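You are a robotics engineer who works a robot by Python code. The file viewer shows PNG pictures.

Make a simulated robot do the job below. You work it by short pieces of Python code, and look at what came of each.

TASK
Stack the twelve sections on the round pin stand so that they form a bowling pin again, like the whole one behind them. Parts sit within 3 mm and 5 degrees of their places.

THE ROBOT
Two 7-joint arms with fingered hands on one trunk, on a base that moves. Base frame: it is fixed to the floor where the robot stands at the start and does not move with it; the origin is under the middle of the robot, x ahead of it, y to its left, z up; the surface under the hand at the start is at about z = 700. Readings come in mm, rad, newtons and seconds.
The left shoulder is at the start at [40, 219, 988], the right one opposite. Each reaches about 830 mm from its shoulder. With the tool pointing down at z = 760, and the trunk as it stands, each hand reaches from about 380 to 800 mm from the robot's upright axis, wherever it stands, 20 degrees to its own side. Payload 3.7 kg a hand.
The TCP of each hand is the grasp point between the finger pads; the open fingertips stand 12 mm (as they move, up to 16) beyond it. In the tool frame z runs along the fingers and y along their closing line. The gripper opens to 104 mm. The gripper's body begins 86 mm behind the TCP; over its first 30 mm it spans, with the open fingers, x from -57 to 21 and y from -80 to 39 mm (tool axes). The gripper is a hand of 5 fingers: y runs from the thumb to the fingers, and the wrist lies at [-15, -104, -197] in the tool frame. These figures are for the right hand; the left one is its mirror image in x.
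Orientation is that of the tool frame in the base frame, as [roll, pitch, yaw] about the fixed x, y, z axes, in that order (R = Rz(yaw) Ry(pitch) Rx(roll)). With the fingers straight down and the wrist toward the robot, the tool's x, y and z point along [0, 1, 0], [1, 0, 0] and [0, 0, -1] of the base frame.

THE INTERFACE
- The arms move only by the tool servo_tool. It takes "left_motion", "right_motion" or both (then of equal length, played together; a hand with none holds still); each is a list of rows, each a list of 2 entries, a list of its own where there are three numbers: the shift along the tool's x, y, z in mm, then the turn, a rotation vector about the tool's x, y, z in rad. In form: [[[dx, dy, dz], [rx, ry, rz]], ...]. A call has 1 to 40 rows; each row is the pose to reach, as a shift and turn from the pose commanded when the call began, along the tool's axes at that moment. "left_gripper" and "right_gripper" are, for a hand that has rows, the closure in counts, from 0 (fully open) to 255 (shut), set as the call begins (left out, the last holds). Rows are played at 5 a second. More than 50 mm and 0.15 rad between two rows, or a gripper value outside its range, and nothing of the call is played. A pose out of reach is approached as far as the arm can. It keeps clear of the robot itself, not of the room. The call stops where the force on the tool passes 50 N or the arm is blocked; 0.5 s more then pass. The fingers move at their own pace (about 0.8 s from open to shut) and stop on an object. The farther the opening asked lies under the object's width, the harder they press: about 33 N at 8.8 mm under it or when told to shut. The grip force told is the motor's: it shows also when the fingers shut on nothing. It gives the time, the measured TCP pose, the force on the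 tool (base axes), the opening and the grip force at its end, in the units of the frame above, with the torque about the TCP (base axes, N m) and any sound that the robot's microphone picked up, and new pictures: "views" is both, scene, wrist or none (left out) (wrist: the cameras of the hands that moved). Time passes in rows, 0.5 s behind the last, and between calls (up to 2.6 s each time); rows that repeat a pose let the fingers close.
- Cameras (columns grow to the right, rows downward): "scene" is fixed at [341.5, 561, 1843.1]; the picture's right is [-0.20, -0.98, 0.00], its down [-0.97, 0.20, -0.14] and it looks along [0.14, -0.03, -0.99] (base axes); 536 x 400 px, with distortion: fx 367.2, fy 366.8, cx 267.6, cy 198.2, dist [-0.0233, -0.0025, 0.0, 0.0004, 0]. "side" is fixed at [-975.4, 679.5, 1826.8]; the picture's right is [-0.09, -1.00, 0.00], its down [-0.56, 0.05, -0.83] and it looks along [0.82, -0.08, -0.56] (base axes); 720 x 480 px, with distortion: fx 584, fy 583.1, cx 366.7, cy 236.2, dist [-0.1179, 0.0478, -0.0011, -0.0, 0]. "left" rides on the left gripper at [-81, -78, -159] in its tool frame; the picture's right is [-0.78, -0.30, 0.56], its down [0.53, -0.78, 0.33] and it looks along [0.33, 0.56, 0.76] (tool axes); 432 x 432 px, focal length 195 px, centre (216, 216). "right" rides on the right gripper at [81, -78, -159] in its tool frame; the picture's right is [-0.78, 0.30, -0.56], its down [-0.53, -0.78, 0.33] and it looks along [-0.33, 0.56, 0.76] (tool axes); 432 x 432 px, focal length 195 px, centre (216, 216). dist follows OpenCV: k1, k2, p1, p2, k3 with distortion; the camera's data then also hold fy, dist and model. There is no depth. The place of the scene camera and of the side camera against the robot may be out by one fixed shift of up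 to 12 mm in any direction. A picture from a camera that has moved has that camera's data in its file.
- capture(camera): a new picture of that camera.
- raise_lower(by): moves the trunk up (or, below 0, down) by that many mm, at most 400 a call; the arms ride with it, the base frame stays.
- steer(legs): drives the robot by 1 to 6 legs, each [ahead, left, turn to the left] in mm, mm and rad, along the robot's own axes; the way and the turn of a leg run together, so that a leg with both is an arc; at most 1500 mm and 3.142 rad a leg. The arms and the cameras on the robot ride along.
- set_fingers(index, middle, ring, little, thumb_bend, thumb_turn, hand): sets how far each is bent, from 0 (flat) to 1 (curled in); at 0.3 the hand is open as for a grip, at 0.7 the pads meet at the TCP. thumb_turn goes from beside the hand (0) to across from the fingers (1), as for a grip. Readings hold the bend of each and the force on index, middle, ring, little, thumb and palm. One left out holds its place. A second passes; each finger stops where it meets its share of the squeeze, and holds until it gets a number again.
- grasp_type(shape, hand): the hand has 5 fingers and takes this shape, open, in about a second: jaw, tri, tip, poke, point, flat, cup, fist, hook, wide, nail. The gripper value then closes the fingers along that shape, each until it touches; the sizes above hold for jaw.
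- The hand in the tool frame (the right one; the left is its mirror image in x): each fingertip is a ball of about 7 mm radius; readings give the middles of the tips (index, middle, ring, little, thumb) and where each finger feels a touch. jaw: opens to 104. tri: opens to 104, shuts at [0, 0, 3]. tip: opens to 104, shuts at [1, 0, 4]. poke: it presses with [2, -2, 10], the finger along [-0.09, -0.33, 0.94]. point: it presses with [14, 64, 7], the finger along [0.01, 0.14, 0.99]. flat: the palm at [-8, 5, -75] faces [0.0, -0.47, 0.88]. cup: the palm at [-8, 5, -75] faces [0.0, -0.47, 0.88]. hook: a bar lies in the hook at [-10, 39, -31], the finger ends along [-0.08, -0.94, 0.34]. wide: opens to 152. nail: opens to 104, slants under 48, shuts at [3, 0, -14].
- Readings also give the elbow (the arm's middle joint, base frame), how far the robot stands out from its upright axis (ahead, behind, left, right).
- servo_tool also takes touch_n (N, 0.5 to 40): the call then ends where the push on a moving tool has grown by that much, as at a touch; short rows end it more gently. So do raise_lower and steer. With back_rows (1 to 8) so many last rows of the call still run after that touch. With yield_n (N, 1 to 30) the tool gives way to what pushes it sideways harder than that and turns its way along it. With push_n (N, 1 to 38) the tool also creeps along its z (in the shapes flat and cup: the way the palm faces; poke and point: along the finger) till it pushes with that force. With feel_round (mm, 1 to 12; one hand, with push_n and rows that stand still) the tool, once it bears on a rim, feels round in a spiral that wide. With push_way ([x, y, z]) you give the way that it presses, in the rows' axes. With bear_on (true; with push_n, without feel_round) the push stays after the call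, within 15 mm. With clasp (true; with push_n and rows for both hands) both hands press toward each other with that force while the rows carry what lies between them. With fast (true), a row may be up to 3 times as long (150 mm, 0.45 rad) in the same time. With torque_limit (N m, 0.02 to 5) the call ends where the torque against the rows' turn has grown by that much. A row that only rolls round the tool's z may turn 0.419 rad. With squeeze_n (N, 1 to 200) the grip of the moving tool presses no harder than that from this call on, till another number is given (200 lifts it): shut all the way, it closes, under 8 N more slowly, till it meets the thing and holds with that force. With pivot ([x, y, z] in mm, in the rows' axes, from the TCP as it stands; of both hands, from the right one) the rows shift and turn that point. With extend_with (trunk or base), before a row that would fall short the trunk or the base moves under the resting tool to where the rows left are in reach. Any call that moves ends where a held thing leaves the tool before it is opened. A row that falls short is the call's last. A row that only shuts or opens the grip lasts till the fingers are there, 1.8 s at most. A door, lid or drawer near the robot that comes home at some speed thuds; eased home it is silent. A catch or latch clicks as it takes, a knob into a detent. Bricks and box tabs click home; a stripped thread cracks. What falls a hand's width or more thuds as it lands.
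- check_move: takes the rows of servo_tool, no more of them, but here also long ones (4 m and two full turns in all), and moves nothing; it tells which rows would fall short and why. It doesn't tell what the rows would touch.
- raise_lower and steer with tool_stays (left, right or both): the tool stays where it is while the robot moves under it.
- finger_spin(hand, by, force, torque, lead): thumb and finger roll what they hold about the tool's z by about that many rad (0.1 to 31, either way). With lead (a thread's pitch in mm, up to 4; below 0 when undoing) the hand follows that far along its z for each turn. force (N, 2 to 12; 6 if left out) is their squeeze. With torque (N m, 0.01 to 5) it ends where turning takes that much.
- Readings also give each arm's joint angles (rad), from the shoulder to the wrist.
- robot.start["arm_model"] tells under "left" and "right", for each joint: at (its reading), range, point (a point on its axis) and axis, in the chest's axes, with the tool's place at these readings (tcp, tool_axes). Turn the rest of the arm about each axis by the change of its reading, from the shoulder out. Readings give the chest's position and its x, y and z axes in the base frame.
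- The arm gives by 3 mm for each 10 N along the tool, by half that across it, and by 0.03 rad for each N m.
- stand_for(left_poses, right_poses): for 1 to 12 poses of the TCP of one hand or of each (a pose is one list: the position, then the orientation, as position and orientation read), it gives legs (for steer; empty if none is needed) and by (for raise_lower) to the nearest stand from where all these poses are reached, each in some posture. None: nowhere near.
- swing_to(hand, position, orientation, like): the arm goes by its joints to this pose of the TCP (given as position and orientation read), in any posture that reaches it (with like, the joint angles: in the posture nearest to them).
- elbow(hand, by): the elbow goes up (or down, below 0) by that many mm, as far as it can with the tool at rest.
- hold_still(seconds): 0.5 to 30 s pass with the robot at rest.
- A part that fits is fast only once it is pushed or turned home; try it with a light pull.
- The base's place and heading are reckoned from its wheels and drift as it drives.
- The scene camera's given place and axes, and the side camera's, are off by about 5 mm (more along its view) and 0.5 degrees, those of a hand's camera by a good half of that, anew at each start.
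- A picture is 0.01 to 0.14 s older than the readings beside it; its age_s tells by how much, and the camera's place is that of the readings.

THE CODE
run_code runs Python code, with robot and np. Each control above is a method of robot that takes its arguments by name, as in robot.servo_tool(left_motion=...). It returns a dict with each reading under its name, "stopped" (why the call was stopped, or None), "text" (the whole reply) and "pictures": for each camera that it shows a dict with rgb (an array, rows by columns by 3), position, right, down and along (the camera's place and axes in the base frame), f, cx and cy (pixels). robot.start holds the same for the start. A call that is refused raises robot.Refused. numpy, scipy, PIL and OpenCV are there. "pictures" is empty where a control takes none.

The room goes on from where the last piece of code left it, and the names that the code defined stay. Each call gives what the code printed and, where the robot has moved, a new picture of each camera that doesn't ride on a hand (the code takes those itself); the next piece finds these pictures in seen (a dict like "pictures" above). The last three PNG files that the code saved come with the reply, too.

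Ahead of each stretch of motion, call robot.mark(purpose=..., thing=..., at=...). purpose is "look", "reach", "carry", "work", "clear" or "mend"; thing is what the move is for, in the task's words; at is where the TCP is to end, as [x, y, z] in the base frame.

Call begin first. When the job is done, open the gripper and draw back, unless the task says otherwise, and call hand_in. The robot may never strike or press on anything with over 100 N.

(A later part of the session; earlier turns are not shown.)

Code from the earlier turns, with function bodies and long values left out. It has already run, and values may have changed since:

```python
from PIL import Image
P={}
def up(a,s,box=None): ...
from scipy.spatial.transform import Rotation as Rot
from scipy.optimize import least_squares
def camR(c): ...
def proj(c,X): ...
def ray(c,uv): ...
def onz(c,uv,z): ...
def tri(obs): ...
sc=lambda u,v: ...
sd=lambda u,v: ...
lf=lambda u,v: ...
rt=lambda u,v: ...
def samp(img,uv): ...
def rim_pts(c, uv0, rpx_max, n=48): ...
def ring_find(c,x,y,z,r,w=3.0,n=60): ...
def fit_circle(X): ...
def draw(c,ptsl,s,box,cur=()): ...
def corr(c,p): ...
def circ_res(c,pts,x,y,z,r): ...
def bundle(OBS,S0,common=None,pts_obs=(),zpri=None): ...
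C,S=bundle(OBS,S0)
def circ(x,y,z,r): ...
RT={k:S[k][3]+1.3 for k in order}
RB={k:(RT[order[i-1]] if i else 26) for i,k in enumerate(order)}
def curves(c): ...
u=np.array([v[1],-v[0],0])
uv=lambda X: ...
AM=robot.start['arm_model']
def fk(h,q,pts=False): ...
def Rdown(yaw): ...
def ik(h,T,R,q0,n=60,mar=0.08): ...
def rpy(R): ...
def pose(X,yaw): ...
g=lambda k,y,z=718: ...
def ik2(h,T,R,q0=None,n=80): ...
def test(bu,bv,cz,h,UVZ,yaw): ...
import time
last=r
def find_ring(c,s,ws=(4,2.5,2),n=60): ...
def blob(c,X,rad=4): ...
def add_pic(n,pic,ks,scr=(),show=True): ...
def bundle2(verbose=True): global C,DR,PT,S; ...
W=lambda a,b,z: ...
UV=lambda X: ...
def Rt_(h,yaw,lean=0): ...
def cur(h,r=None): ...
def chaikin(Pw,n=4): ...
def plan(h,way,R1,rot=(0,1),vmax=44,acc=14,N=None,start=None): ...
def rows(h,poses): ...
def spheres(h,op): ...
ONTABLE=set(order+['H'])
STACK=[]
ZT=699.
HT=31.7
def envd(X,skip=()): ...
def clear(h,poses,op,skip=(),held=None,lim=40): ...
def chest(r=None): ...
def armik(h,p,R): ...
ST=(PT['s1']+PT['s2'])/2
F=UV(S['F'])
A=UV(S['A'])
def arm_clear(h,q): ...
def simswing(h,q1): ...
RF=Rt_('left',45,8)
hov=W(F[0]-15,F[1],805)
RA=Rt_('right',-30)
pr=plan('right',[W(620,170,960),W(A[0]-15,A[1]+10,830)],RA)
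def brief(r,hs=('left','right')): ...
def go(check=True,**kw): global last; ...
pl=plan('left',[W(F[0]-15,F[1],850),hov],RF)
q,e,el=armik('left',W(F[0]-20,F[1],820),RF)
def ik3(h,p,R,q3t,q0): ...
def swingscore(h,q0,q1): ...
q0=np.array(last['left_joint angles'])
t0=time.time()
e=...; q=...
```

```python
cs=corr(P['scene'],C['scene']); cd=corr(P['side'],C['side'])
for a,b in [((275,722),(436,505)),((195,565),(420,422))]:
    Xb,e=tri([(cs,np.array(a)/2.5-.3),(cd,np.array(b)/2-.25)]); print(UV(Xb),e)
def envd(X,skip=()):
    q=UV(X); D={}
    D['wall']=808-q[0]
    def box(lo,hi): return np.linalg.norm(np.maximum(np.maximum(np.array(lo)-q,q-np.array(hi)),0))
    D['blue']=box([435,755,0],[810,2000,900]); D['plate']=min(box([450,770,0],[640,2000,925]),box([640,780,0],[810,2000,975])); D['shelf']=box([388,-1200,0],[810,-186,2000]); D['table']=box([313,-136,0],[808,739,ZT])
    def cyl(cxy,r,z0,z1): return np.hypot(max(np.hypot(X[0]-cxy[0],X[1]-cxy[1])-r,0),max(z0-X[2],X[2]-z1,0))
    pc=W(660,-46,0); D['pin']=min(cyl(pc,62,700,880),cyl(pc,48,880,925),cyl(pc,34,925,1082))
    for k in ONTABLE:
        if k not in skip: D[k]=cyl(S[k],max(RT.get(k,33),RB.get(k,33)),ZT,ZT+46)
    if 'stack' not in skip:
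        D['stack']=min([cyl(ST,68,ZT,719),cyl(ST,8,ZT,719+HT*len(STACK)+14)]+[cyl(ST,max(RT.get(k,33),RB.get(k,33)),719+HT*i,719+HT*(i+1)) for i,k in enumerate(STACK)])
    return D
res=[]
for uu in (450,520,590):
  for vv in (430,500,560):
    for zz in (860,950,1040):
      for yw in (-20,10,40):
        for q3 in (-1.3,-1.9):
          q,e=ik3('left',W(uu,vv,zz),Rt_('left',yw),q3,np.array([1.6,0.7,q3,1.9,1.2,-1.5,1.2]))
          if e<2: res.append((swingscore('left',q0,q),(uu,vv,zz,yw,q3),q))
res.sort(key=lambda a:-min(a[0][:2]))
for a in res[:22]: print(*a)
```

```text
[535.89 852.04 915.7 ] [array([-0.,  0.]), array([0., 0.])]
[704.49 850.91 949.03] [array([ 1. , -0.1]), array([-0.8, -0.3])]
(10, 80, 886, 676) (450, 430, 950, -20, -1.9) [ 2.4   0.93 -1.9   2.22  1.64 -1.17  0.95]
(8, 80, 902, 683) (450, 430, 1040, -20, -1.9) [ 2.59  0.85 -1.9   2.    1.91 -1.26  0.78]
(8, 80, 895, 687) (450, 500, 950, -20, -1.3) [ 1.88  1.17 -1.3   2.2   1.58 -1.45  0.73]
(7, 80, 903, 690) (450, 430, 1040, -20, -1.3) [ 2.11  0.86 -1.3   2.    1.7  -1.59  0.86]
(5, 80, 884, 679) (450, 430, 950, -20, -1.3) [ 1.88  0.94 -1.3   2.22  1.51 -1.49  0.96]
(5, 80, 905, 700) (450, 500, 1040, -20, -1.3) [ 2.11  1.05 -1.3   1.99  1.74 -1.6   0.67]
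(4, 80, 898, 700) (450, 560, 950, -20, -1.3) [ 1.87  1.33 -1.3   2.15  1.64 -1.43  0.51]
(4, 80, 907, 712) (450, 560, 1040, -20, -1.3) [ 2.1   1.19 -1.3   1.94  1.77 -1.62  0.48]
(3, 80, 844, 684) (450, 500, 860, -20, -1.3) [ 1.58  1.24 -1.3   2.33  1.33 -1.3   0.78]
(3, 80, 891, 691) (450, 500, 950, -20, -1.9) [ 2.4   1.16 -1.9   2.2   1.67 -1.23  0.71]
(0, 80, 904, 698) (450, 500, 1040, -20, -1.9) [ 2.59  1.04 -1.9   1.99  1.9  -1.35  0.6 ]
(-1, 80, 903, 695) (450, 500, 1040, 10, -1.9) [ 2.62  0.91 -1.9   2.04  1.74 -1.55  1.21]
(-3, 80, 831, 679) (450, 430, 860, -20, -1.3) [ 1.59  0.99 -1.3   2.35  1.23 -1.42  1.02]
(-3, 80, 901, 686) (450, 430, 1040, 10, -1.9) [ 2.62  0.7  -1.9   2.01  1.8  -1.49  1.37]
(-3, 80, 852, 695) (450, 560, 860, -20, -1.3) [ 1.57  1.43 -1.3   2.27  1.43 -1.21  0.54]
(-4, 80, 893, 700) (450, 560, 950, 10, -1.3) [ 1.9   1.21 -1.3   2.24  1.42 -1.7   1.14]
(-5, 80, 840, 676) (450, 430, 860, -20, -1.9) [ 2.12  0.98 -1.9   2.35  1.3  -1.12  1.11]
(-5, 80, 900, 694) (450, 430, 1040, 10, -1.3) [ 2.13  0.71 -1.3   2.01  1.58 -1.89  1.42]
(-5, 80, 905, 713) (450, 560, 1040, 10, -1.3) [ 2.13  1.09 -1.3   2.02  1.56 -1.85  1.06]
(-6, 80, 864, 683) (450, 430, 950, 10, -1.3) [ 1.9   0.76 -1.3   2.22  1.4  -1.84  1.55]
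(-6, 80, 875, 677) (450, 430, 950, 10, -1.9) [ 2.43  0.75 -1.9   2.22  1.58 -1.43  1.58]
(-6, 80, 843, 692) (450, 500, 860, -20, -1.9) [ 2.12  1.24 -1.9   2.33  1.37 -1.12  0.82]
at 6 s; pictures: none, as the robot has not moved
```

```python
def follow(h,q,poses):
    c0,Rc=chest()
    for p,R in poses: q,e,_=ik(h,Rc.T@(p-c0),Rc.T@R,q,n=15,mar=0.1)
    return q,e
res=[]
for st in [(540,470,950),(540,470,1030),(540,540,1030),(480,480,1000),(600,450,1000),(540,400,980)]:
  for y0 in (5,35):
    qa,e=follow('left',q0,plan('left',[W(*st)],Rt_('left',y0)))
    if e>3: print(st,y0,'no',e); continue
    for tg in [(640,520,900),(640,500,980),(560,500,950),(700,540,900)]:
      for yw in (10,45):
        q,e=ik3('left',W(*tg),Rt_('left',yw,8),-1.7,np.array([1.6,0.7,-1.7,1.5,1.2,-1.5,1.2]))
        if e<2: res.append((swingscore('left',qa,q),st,y0,tg,yw,qa,q))
res.sort(key=lambda a:-min(a[0][:2]))
for a in res[:25]: print(*a)
```

```text
(540, 470, 1030) 35 no 15.567981116934213
(600, 450, 1000) 5 no 6.390763727682533
(600, 450, 1000) 35 no 45.356385457720435
(540, 400, 980) 5 no 13.12235360123166
(540, 400, 980) 35 no 55.75268302383652
(12, 80, 926, 701) (480, 480, 1000) 5 (560, 500, 950) 10 [-0.35  2.38  0.84  2.05  1.79 -1.17  1.16] [ 2.08  0.94 -1.7   1.89  1.41 -1.36  1.19]
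(-5, 80, 921, 732) (480, 480, 1000) 5 (640, 500, 980) 10 [-0.35  2.38  0.84  2.05  1.79 -1.17  1.16] [ 2.06  0.75 -1.7   1.49  1.47 -1.31  0.99]
(-8, 80, 919, 763) (540, 470, 1030) 5 (560, 500, 950) 10 [-0.54  2.47  0.99  1.77  1.79 -1.24  1.03] [ 2.08  0.94 -1.7   1.89  1.41 -1.36  1.19]
(-10, 80, 913, 753) (540, 540, 1030) 5 (560, 500, 950) 10 [-0.42  2.35  0.81  1.76  1.83 -1.18  0.85] [ 2.08  0.94 -1.7   1.89  1.41 -1.36  1.19]
(-10, 80, 917, 741) (480, 480, 1000) 35 (560, 500, 950) 10 [-0.58  2.47  1.11  1.99  1.7  -1.61  1.72] [ 2.08  0.94 -1.7   1.89  1.41 -1.36  1.19]
(-11, 80, 892, 781) (540, 470, 950) 5 (640, 500, 980) 10 [-0.56  2.47  0.82  1.94  1.65 -1.04  1.21] [ 2.06  0.75 -1.7   1.49  1.47 -1.31  0.99]
(-11, 80, 903, 745) (540, 470, 950) 5 (560, 500, 950) 10 [-0.56  2.47  0.82  1.94  1.65 -1.04  1.21] [ 2.08  0.94 -1.7   1.89  1.41 -1.36  1.19]
(-11, 80, 875, 751) (540, 470, 950) 5 (560, 500, 950) 45 [-0.56  2.47  0.82  1.94  1.65 -1.04  1.21] [ 2.08  0.75 -1.7   1.86  1.32 -1.73  1.84]
(-11, 80, 893, 789) (540, 470, 950) 35 (560, 500, 950) 10 [-1.05  2.47  1.45  1.87  1.38 -1.77  1.7 ] [ 2.08  0.94 -1.7   1.89  1.41 -1.36  1.19]
(-11, 80, 908, 798) (540, 470, 1030) 5 (640, 500, 980) 10 [-0.54  2.47  0.99  1.77  1.79 -1.24  1.03] [ 2.06  0.75 -1.7   1.49  1.47 -1.31  0.99]
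(-11, 80, 890, 768) (540, 470, 1030) 5 (560, 500, 950) 45 [-0.54  2.47  0.99  1.77  1.79 -1.24  1.03] [ 2.08  0.75 -1.7   1.86  1.32 -1.73  1.84]
(-11, 80, 903, 786) (540, 540, 1030) 5 (640, 500, 980) 10 [-0.42  2.35  0.81  1.76  1.83 -1.18  0.85] [ 2.06  0.75 -1.7   1.49  1.47 -1.31  0.99]
(-11, 80, 885, 754) (540, 540, 1030) 5 (560, 500, 950) 45 [-0.42  2.35  0.81  1.76  1.83 -1.18  0.85] [ 2.08  0.75 -1.7   1.86  1.32 -1.73  1.84]
(-11, 80, 907, 792) (540, 540, 1030) 35 (560, 500, 950) 10 [-0.51  2.47  0.92  1.73  1.7  -1.48  1.42] [ 2.08  0.94 -1.7   1.89  1.41 -1.36  1.19]
(-11, 80, 874, 733) (480, 480, 1000) 5 (640, 520, 900) 10 [-0.35  2.38  0.84  2.05  1.79 -1.17  1.16] [ 1.9   0.85 -1.7   1.61  1.33 -1.2   1.04]
(-11, 80, 890, 742) (480, 480, 1000) 5 (640, 500, 980) 45 [-0.35  2.38  0.84  2.05  1.79 -1.17  1.16] [ 2.05  0.59 -1.7   1.45  1.29 -1.65  1.61]
(-11, 80, 899, 706) (480, 480, 1000) 5 (560, 500, 950) 45 [-0.35  2.38  0.84  2.05  1.79 -1.17  1.16] [ 2.08  0.75 -1.7   1.86  1.32 -1.73  1.84]
(-11, 80, 908, 769) (480, 480, 1000) 35 (640, 500, 980) 10 [-0.58  2.47  1.11  1.99  1.7  -1.61  1.72] [ 2.06  0.75 -1.7   1.49  1.47 -1.31  0.99]
(-11, 80, 891, 753) (480, 480, 1000) 35 (560, 500, 950) 45 [-0.58  2.47  1.11  1.99  1.7  -1.61  1.72] [ 2.08  0.75 -1.7   1.86  1.32 -1.73  1.84]
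(-12, 80, 880, 797) (540, 540, 1030) 35 (560, 500, 950) 45 [-0.51  2.47  0.92  1.73  1.7  -1.48  1.42] [ 2.08  0.75 -1.7   1.86  1.32 -1.73  1.84]
(-12, 79, 866, 771) (480, 480, 1000) 35 (640, 520, 900) 10 [-0.58  2.47  1.11  1.99  1.7  -1.61  1.72] [ 1.9   0.85 -1.7   1.61  1.33 -1.2   1.04]
(-13, 80, 865, 805) (540, 470, 950) 35 (560, 500, 950) 45 [-1.05  2.47  1.45  1.87  1.38 -1.77  1.7 ] [ 2.08  0.75 -1.7   1.86  1.32 -1.73  1.84]
(-13, 80, 894, 822) (540, 540, 1030) 35 (640, 500, 980) 10 [-0.51  2.47  0.92  1.73  1.7  -1.48  1.42] [ 2.06  0.75 -1.7   1.49  1.47 -1.31  0.99]
(-14, 77, 872, 822) (540, 470, 950) 35 (640, 500, 980) 10 [-1.05  2.47  1.45  1.87  1.38 -1.77  1.7 ] [ 2.06  0.75 -1.7   1.49  1.47 -1.31  0.99]
(-14, 69, 865, 799) (540, 470, 1030) 5 (640, 520, 900) 10 [-0.54  2.47  0.99  1.77  1.79 -1.24  1.03] [ 1.9   0.85 -1.7   1.61  1.33 -1.2   1.04]
at 6 s; pictures: none, as the robot has not moved
```

```python
res=[]
for st in [(540,600,1050),(540,600,1120),(480,600,1050),(480,600,1120),(440,560,1000),(440,560,1080),(420,620,960),(400,560,900)]:
  for y0 in (5,):
    qa,e=follow('left',q0,plan('left',[W(*st)],Rt_('left',y0)))
    if e>3: print(st,y0,'no',e); continue
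    for tg in [(640,520,950),(640,520,1050),(560,500,950),(560,520,1050),(500,480,950)]:
      for yw in (10,45):
        q,e=ik3('left',W(*tg),Rt_('left',yw,8),-1.7,np.array([1.6,0.7,-1.7,1.5,1.2,-1.5,1.2]))
        if e<2: res.append((swingscore('left',qa,q),st,y0,tg,yw,qa,q))
res.sort(key=lambda a:-min(a[0][:2]))
for a in res[:30]: print(*a)
```

```text
(400, 560, 900) 5 no 14.290642830417108
(77, 80, 925, 630) (420, 620, 960) 5 (500, 480, 950) 10 [-0.02  1.76  0.59  2.23  1.6  -1.45  0.84] [ 2.16  0.99 -1.7   2.12  1.44 -1.42  1.36]
(67, 80, 948, 644) (420, 620, 960) 5 (560, 520, 1050) 10 [-0.02  1.76  0.59  2.23  1.6  -1.45  0.84] [ 2.28  0.88 -1.7   1.66  1.6  -1.47  1.  ]
(65, 80, 936, 642) (440, 560, 1000) 5 (500, 480, 950) 10 [-0.15  2.08  0.72  2.15  1.76 -1.3   0.98] [ 2.16  0.99 -1.7   2.12  1.44 -1.42  1.36]
(65, 80, 918, 638) (420, 620, 960) 5 (560, 500, 950) 10 [-0.02  1.76  0.59  2.23  1.6  -1.45  0.84] [ 2.08  0.94 -1.7   1.89  1.41 -1.36  1.19]
(60, 80, 907, 632) (420, 620, 960) 5 (500, 480, 950) 45 [-0.02  1.76  0.59  2.23  1.6  -1.45  0.84] [ 2.15  0.77 -1.7   2.07  1.43 -1.8   2.02]
(59, 80, 996, 704) (440, 560, 1080) 5 (560, 520, 1050) 10 [-0.11  2.19  0.81  1.93  1.93 -1.41  0.84] [ 2.28  0.88 -1.7   1.66  1.6  -1.47  1.  ]
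(59, 80, 948, 679) (440, 560, 1080) 5 (500, 480, 950) 10 [-0.11  2.19  0.81  1.93  1.93 -1.41  0.84] [ 2.16  0.99 -1.7   2.12  1.44 -1.42  1.36]
(55, 80, 974, 667) (440, 560, 1000) 5 (560, 520, 1050) 10 [-0.15  2.08  0.72  2.15  1.76 -1.3   0.98] [ 2.28  0.88 -1.7   1.66  1.6  -1.47  1.  ]
(48, 80, 927, 658) (440, 560, 1000) 5 (560, 500, 950) 10 [-0.15  2.08  0.72  2.15  1.76 -1.3   0.98] [ 2.08  0.94 -1.7   1.89  1.41 -1.36  1.19]
(45, 80, 916, 643) (440, 560, 1000) 5 (500, 480, 950) 45 [-0.15  2.08  0.72  2.15  1.76 -1.3   0.98] [ 2.15  0.77 -1.7   2.07  1.43 -1.8   2.02]
(45, 80, 931, 648) (420, 620, 960) 5 (560, 520, 1050) 45 [-0.02  1.76  0.59  2.23  1.6  -1.45  0.84] [ 2.27  0.71 -1.7   1.65  1.45 -1.8   1.63]
(44, 80, 902, 650) (420, 620, 960) 5 (640, 520, 950) 10 [-0.02  1.76  0.59  2.23  1.6  -1.45  0.84] [ 2.    0.81 -1.7   1.54  1.42 -1.26  0.98]
(44, 80, 932, 656) (420, 620, 960) 5 (640, 520, 1050) 10 [-0.02  1.76  0.59  2.23  1.6  -1.45  0.84] [ 2.18  0.7  -1.7   1.31  1.58 -1.4   0.83]
(43, 80, 897, 642) (420, 620, 960) 5 (560, 500, 950) 45 [-0.02  1.76  0.59  2.23  1.6  -1.45  0.84] [ 2.08  0.75 -1.7   1.86  1.32 -1.73  1.84]
(38, 80, 987, 763) (480, 600, 1120) 5 (560, 520, 1050) 10 [-0.19  2.25  0.82  1.64  1.96 -1.44  0.62] [ 2.28  0.88 -1.7   1.66  1.6  -1.47  1.  ]
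(36, 80, 929, 680) (440, 560, 1080) 5 (500, 480, 950) 45 [-0.11  2.19  0.81  1.93  1.93 -1.41  0.84] [ 2.15  0.77 -1.7   2.07  1.43 -1.8   2.02]
(35, 80, 939, 696) (440, 560, 1080) 5 (560, 500, 950) 10 [-0.11  2.19  0.81  1.93  1.93 -1.41  0.84] [ 2.08  0.94 -1.7   1.89  1.41 -1.36  1.19]
(33, 80, 937, 698) (480, 600, 1050) 5 (500, 480, 950) 10 [-0.2   2.13  0.74  1.86  1.84 -1.33  0.73] [ 2.16  0.99 -1.7   2.12  1.44 -1.42  1.36]
(32, 80, 951, 674) (440, 560, 1000) 5 (560, 520, 1050) 45 [-0.15  2.08  0.72  2.15  1.76 -1.3   0.98] [ 2.27  0.71 -1.7   1.65  1.45 -1.8   1.63]
(31, 80, 973, 725) (480, 600, 1050) 5 (560, 520, 1050) 10 [-0.2   2.13  0.74  1.86  1.84 -1.33  0.73] [ 2.28  0.88 -1.7   1.66  1.6  -1.47  1.  ]
(30, 80, 972, 731) (440, 560, 1080) 5 (640, 520, 1050) 10 [-0.11  2.19  0.81  1.93  1.93 -1.41  0.84] [ 2.18  0.7  -1.7   1.31  1.58 -1.4   0.83]
(28, 80, 951, 688) (440, 560, 1000) 5 (640, 520, 1050) 10 [-0.15  2.08  0.72  2.15  1.76 -1.3   0.98] [ 2.18  0.7  -1.7   1.31  1.58 -1.4   0.83]
(28, 80, 970, 710) (440, 560, 1080) 5 (560, 520, 1050) 45 [-0.11  2.19  0.81  1.93  1.93 -1.41  0.84] [ 2.27  0.71 -1.7   1.65  1.45 -1.8   1.63]
(25, 80, 945, 738) (480, 600, 1120) 5 (500, 480, 950) 10 [-0.19  2.25  0.82  1.64  1.96 -1.44  0.62] [ 2.16  0.99 -1.7   2.12  1.44 -1.42  1.36]
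(22, 80, 878, 657) (420, 620, 960) 5 (640, 520, 950) 45 [-0.02  1.76  0.59  2.23  1.6  -1.45  0.84] [ 1.99  0.66 -1.7   1.52  1.24 -1.62  1.62]
(20, 80, 904, 664) (440, 560, 1000) 5 (560, 500, 950) 45 [-0.15  2.08  0.72  2.15  1.76 -1.3   0.98] [ 2.08  0.75 -1.7   1.86  1.32 -1.73  1.84]
(20, 80, 910, 663) (420, 620, 960) 5 (640, 520, 1050) 45 [-0.02  1.76  0.59  2.23  1.6  -1.45  0.84] [ 2.17  0.55 -1.7   1.29  1.36 -1.7   1.45]
(17, 80, 910, 680) (440, 560, 1000) 5 (640, 520, 950) 10 [-0.15  2.08  0.72  2.15  1.76 -1.3   0.98] [ 2.    0.81 -1.7   1.54  1.42 -1.26  0.98]
(15, 80, 925, 717) (480, 600, 1050) 5 (560, 500, 950) 10 [-0.2   2.13  0.74  1.86  1.84 -1.33  0.73] [ 2.08  0.94 -1.7   1.89  1.41 -1.36  1.19]
(12, 80, 915, 697) (480, 600, 1050) 5 (500, 480, 950) 45 [-0.2   2.13  0.74  1.86  1.84 -1.33  0.73] [ 2.15  0.77 -1.7   2.07  1.43 -1.8   2.02]
at 6 s; pictures: none, as the robot has not moved
```

```python
def cap(n): return robot.capture(camera=n)['pictures'][n]
P2={n:cap(n) for n in('left','right')}
robot.mark(purpose='reach',thing='bottom section (arm posture that reaches the rear row)',at=W(560,500,950).round().tolist())
go(left=plan('left',[W(420,620,960)],Rt_('left',5)))
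tg=W(560,500,950); Rg=Rt_('left',10,8)
q,e=ik3('left',tg,Rg,-1.7,np.array([1.6,0.7,-1.7,1.5,1.2,-1.5,1.2]))
sc_=swingscore('left',np.array(last['left_joint angles']),q); print(sc_,q)
if min(sc_[:2])>35:
    last=robot.swing_to(hand='left',position=tg.tolist(),orientation=rpy(Rg).tolist(),like=q.tolist()); brief(last)
    pl=plan('left',[W(F[0]-20,F[1],880),hov],RF); print(robot.check_move(left_motion=rows('left',pl))['text'])
Image.fromarray(np.hstack([up(P2['left']['rgb'],2),up(P2['right']['rgb'],2)])).save('c.png')
```

```text
t 8.0 stopped None chest [-19.5, 288.5, 987.4]
left uvz [421.5 617.6 960.7] F [-0.3, 0.7, 0.2] M [-0.02, 0.01, -0.04] open 95.8 gripF 0.1 [0.0, 0.0, 0.0, 0.0, 0.0, 0.0] 
   q [-0.054, 1.789, 0.613, 2.234, 1.609, -1.426, 0.862] elb [ 111.  815. 1071.]
  > left joints allow a turn about the tool's z of: [3.491, -2.269]
(62, 80, 917, 638) [ 2.08  0.94 -1.7   1.89  1.41 -1.36  1.19]
t 12.4 stopped None chest [-18.9, 286.7, 986.7]
left uvz [559.7 500.5 950.4] F [-0.4, -0.6, -0.8] M [0.0, 0.02, 0.0] open 95.8 gripF 0.2 [0.1, 0.0, 0.0, 0.0, 0.0, 0.0] 
   q [2.028, 0.937, -1.623, 1.887, 1.395, -1.396, 1.185] elb [ 273.  746. 1077.]
right uvz [701.8 105.  830.6] F [0.4, -0.6, -0.6] M [-0.03, 0.03, -0.03] open 103.5 gripF 0.0 [0.1, 0.0, 0.0, 0.0, 0.1, 0.1] 
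   q [1.688, 0.463, -1.625, 1.272, -2.101, 1.45, -1.775] elb [ 386.  -57. 1020.]
every row is in reach
left fingertips at the last pose, as now bent (base frame): [[606.0, 750.0, 800.0], [594.0, 763.0, 799.0], [580.0, 773.0, 801.0], [565.0, 781.0, 816.0], [547.0, 664.0, 802.0]]
at 12 s; pictures: scene, side, c.png
```

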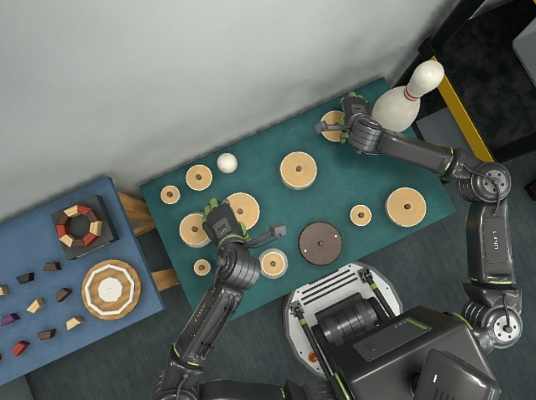

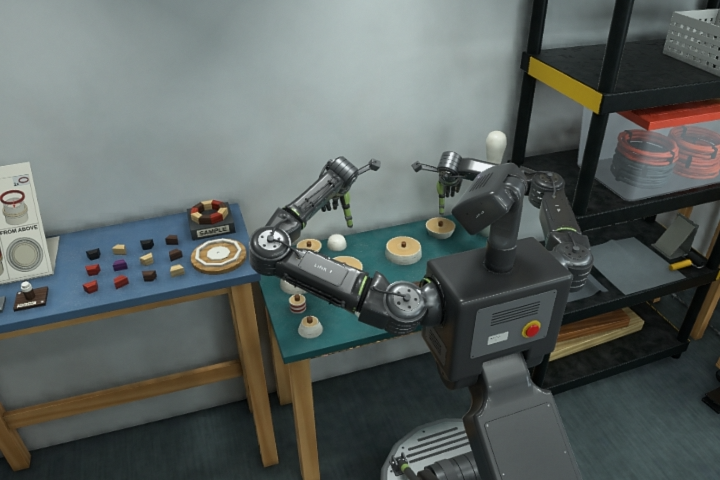

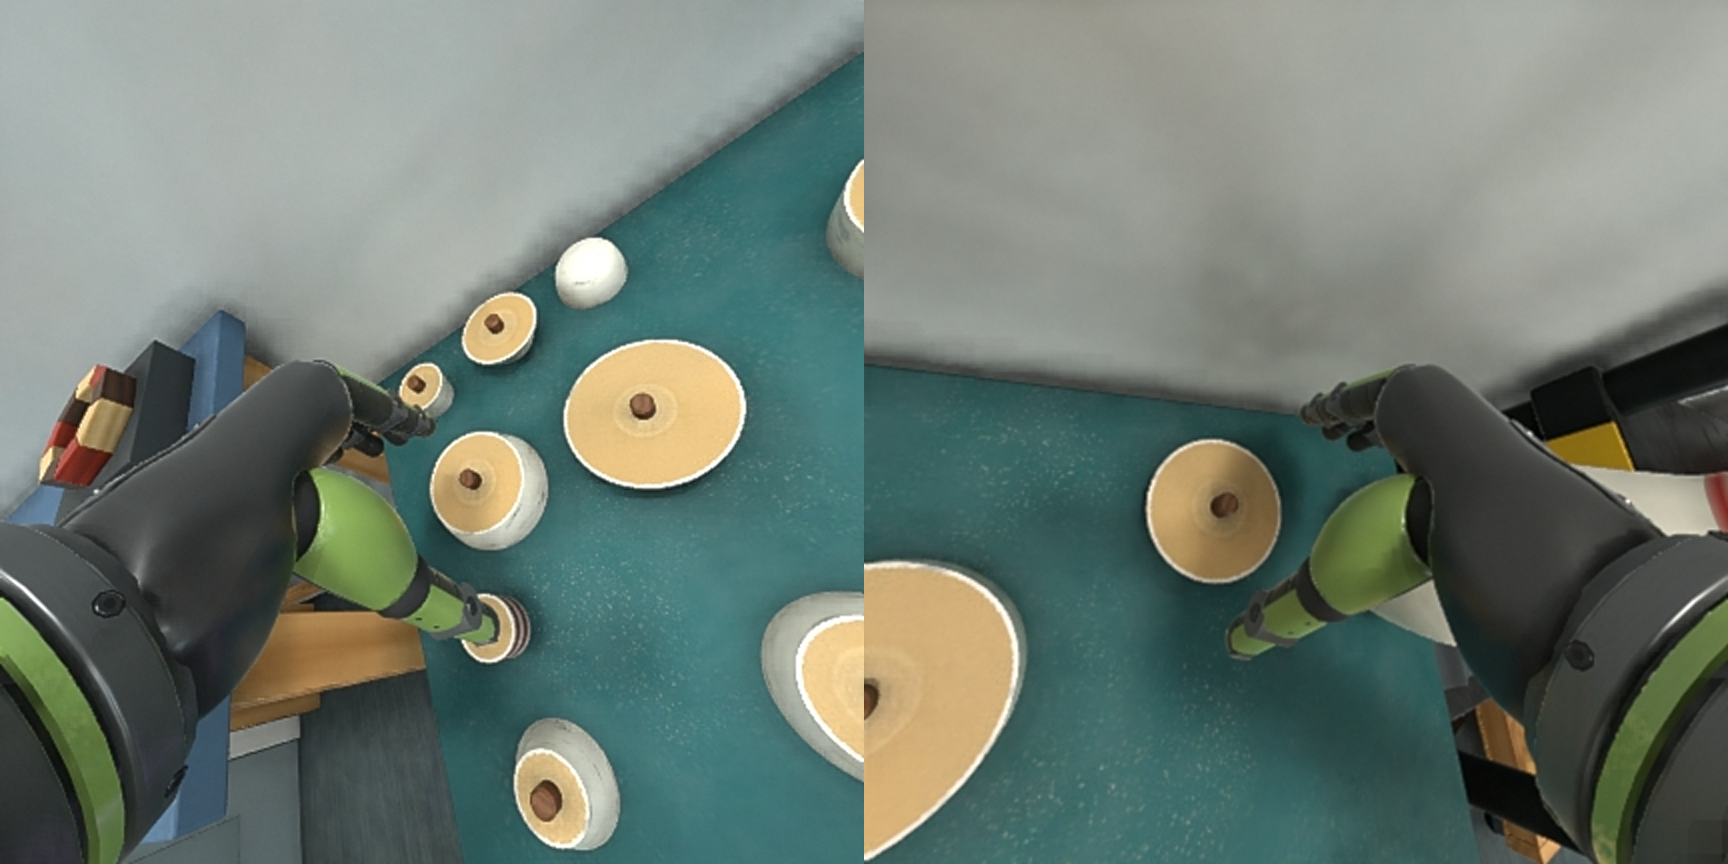

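```python
P3=cap('left')
robot.mark(purpose='reach',thing='bottom section',at=hov.round().tolist())
print(clear('left',pl,96))
go(left=pl)
P4=cap('left')
a=add_pic('left',P2['left'],'FEGIKL'); b=add_pic('right',P2['right'],'AB'); c_=add_pic('left',P3,'FEGIBLAJ'); d_=add_pic('left',P4,'FEGIB')
import inspect
ZS=1.5
src_b=None
Image.fromarray(np.hstack([draw(x['pic'],list(x['rings'].values()),2,(0,0,432,432)) for x in (c_,d_)])).save('c.png')
bundle2()
```

```text
{'wall': (17, 9, 5)}
t 15.0 stopped None chest [-17.8, 288.2, 989.6]
left uvz [732.1 553.8 805. ] F [-0.5, -0.4, -0.1] M [0.03, -0.01, -0.01] open 95.8 gripF 0.0 [0.0, 0.0, 0.1, 0.0, 0.0, 0.0] 
   q [1.693, 0.543, -1.766, 1.141, 1.089, -1.276, 1.532] elb [ 369.  652. 1019.]
  > left joints allow a turn about the tool's z of: [1.745, -0.698]
left F 60 [-0.4  0.4 -0.2] 0.36
left E 60 [-0.2  0.5  0. ] 0.24
left G 46 [ 0.1  0.2 -0.5] 0.39
left I 59 [ 0.1  0.7 -0.3] 0.26
left K 60 [ 0.   0.7 -0.1] 0.17
left L 17 [ 0.   0.8 -0.1] 0.15
right A 41 [0.6 1.  0.3] 0.19
right B 28 [-0.1  1.5  0.5] 0.15
left F 51 [ 1.6 -1.  -0.3] 0.41
left E 60 [ 1.4 -0.7 -0.1] 0.25
left G 34 [ 1.5 -0.8 -0.8] 0.41
left I 26 [ 1.4 -0.2  0.2] 0.25
left B 50 [ 1.  -0.6 -0.2] 0.23
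left L 60 [ 1.4 -0.3 -0.2] 0.19
left J 59 [ 1.7 -0.4 -0. ] 0.26
left F 60 [1.6 0.7 0. ] 0.18
left E 28 [ 2.3  1.4 -0. ] 0.16
left G 28 [ 1.8  0.7 -0.2] 0.21
left I 56 [ 2.2  1.  -0.4] 0.21
rms 0.4 drift [-0.43 -3.6 ] 0.22
scene [ 2.32  6.63 -2.78] [ 0.25 -0.49  0.24] -0.37 [2.01 2.25 2.1 ]
side [ 4.43  0.99 -7.12] [-0.06 -0.03  0.07] -0.42 [2.19 2.42 2.49]
left [0.44 0.   0.47] [ 0.2  -0.01  0.05] -0.3 [1.2  0.96 1.77]
right [ 0.69 -2.04 -1.41] [0.36 0.09 0.16] -0.31 [1.35 1.   1.76]
A [669.69 263.96 729.68  49.98] [1.06 1.1  2.19 0.11]
B [555.38 409.47 731.11  55.49] [0.93 0.94 2.17 0.1 ]
C [376.28 107.43 731.12  59.68] [1.14 1.2  2.19 0.13]
D [378.3  252.09 730.04  31.71] [1.03 1.04 2.19 0.09]
E [460.49 610.93 731.04  57.72] [0.84 0.82 2.16 0.09]
F [589.55 716.72 729.06  39.67] [0.87 0.83 2.18 0.09]
G [553.23 812.37 730.66  27.95] [0.87 0.83 2.18 0.08]
I [434.46 754.94 730.67  46.25] [0.84 0.8  2.17 0.09]
J [317.9  754.3  731.08  22.84] [0.84 0.81 2.16 0.08]
K [223.02 719.29 729.64  23.1 ] [0.87 0.84 2.16 0.06]
L [287.26 543.37 729.18  34.26] [0.88 0.85 2.16 0.07]
{'s1': array([331.13, 338.83, 719.25]), 's2': array([306.01, 439.68, 719.24])} [318.57 389.26 719.24]
at 15 s; pictures: scene, side, c.png
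```

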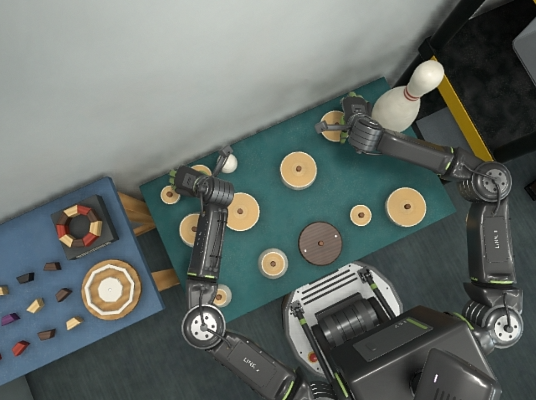

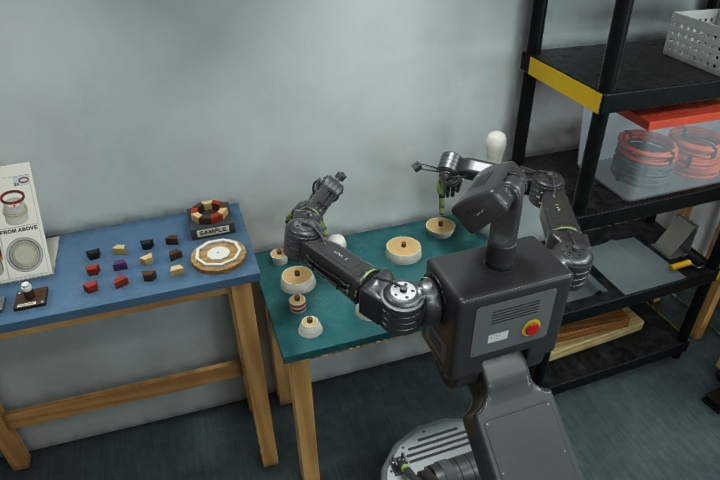

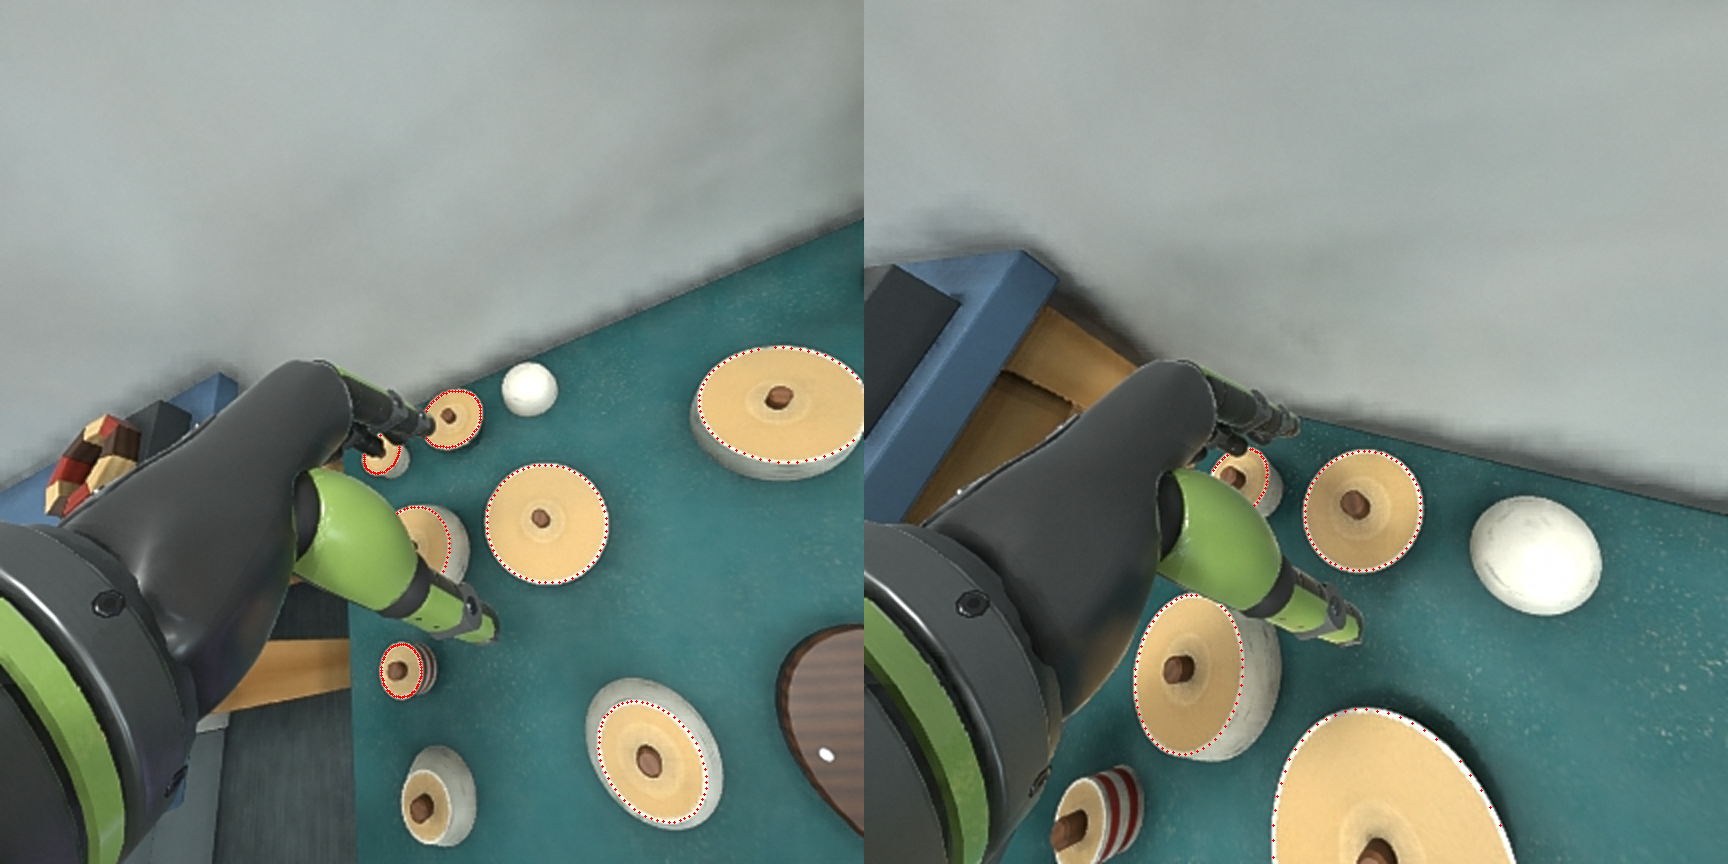

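```python
print(last['left_fingertips'])
cF=np.r_[S['F'][:2],0]; xh=RF[:,0]*[1,1,0]; yh=RF[:,1]*[1,1,0]
tg=cF-3*xh+1.5*yh+[0,0,728]
print(UV(tg),clear('left',[(tg,RF)],98,'F'))
robot.mark(purpose='reach',thing='bottom section',at=tg.round().tolist())
go(left=plan('left',[tg+[0,0,40],tg],RF,vmax=12,acc=6),left_gripper=14,touch_n=5)
print(last['left_fingertips'])
P5=cap('left'); Image.fromarray(up(P5['rgb'],2.5)).save('c.png')
```

```text
[[-6.0, 48.9, 6.2], [10.7, 53.3, 3.8], [28.2, 55.2, 0.0], [43.0, 54.3, -17.5], [-0.2, -55.0, 3.6]]
[751.11 555.4  728.  ] {'wall': (-2, 0, 5), 'table': (14, 0, 1), 'G': (2, 0, 3), 'H': (31, 0, 4)}
t 18.9 stopped None chest [-17.5, 287.3, 985.0]
left uvz [752.5 555.7 727.3] F [0.0, 0.6, 0.7] M [0.02, -0.01, 0.0] open 96.6 gripF 0.0 [0.0, 0.0, 0.0, 0.0, 0.1, 0.1] 
   q [1.562, 0.464, -1.81, 0.981, 1.042, -1.121, 1.552] elb [381. 629. 980.]
  > left joints allow a turn about the tool's z of: [1.571, -0.524]
[[-6.7, 55.0, 4.1], [10.7, 56.3, 4.5], [28.3, 56.2, 0.7], [41.8, 52.1, -16.9], [-0.5, -57.0, 1.8]]
at 19 s; pictures: scene, side, c.png
```

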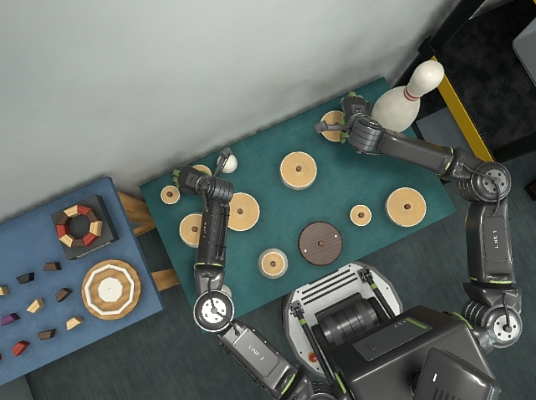

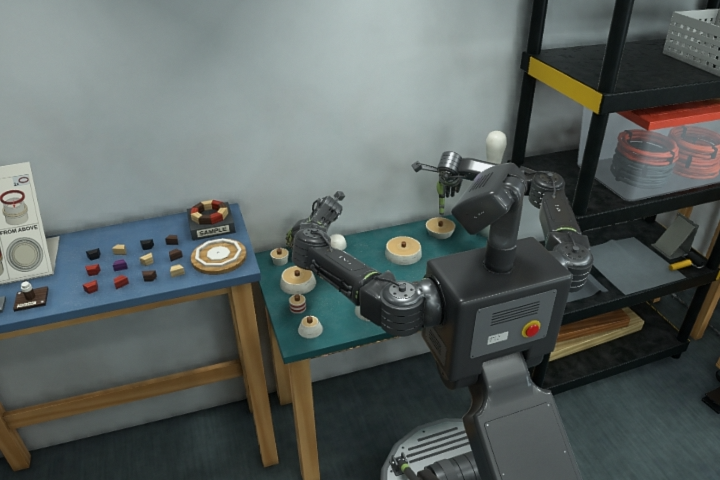

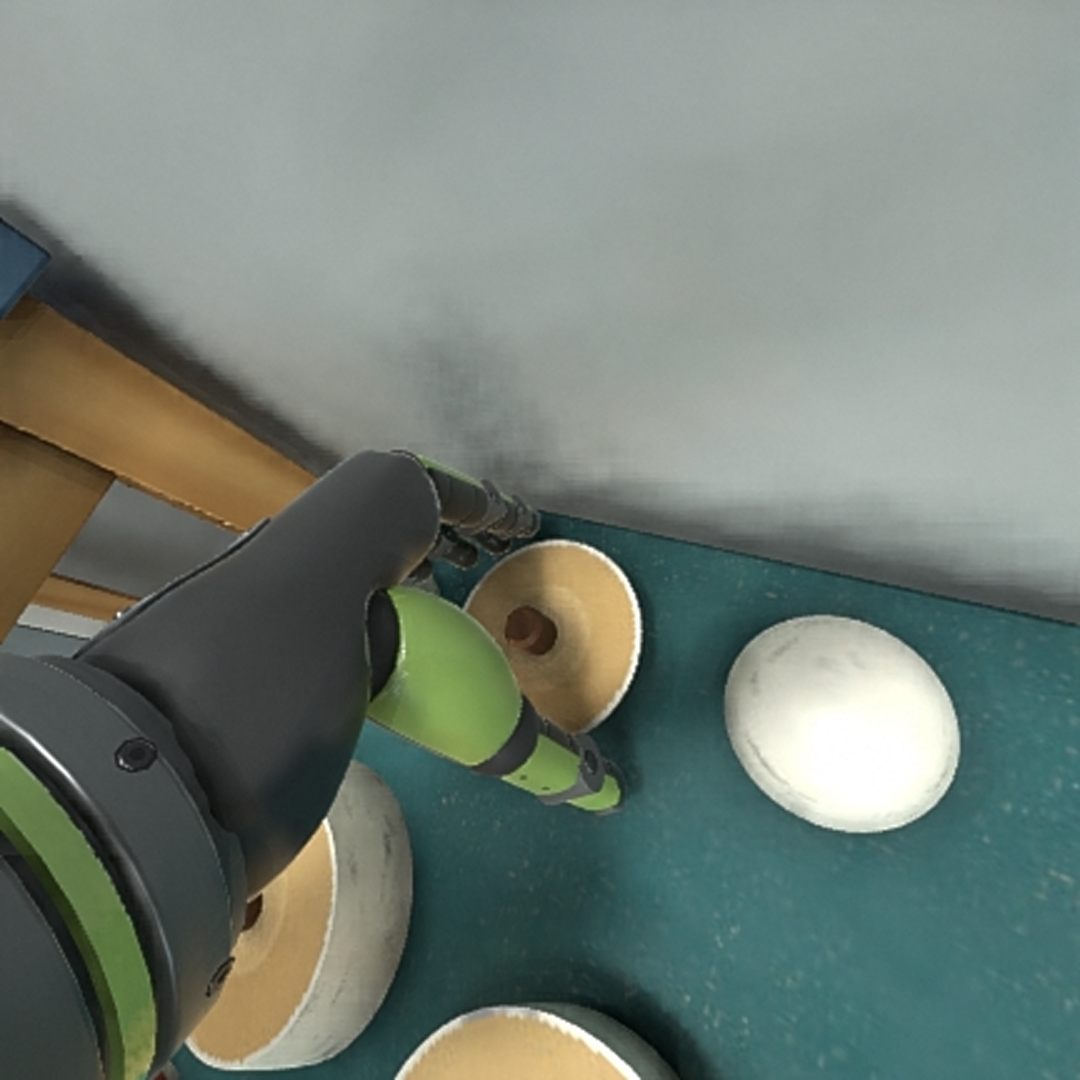

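```python
p,R=cur('left')
go(left=[(p+[0,0,-3.8]-1.0*u,R)])
p,R=cur('left')
go(left=[(p,R)],left_gripper=255,squeeze_n=12)
print(last['left_fingertips'])
P6=cap('left'); Image.fromarray(up(P6['rgb'],6,(140,170,300,340))).save('c.png')
```

```text
t 19.4 stopped None chest [-17.5, 287.4, 985.0]
left uvz [751.4 555.9 722.5] F [0.3, -0.7, 0.1] M [0.05, 0.0, 0.02] open 96.6 gripF 0.0 [0.0, 0.0, 0.0, 0.0, 0.0, 0.0] 
   q [1.557, 0.468, -1.81, 0.988, 1.035, -1.119, 1.56] elb [383. 632. 978.]
  > left joints allow a turn about the tool's z of: [0.873, -0.524]
t 21.5 stopped None chest [-17.5, 287.4, 985.0]
left uvz [751.6 555.9 722.7] F [-0.6, 1.5, -0.6] M [0.0, -0.04, 0.0] open 75.0 gripF 12.3 [7.4, 4.4, 0.0, 0.1, 10.4, 0.0] 
   q [1.557, 0.468, -1.81, 0.988, 1.035, -1.119, 1.56] elb [383. 632. 978.]
  > left joints allow a turn about the tool's z of: [0.873, -0.524]
[[-6.1, 49.9, 5.3], [11.3, 40.5, 4.6], [27.0, 41.9, -0.7], [42.9, 43.8, -12.2], [0.4, -41.5, 3.4]]
at 21 s; pictures: scene, side, c.png
```

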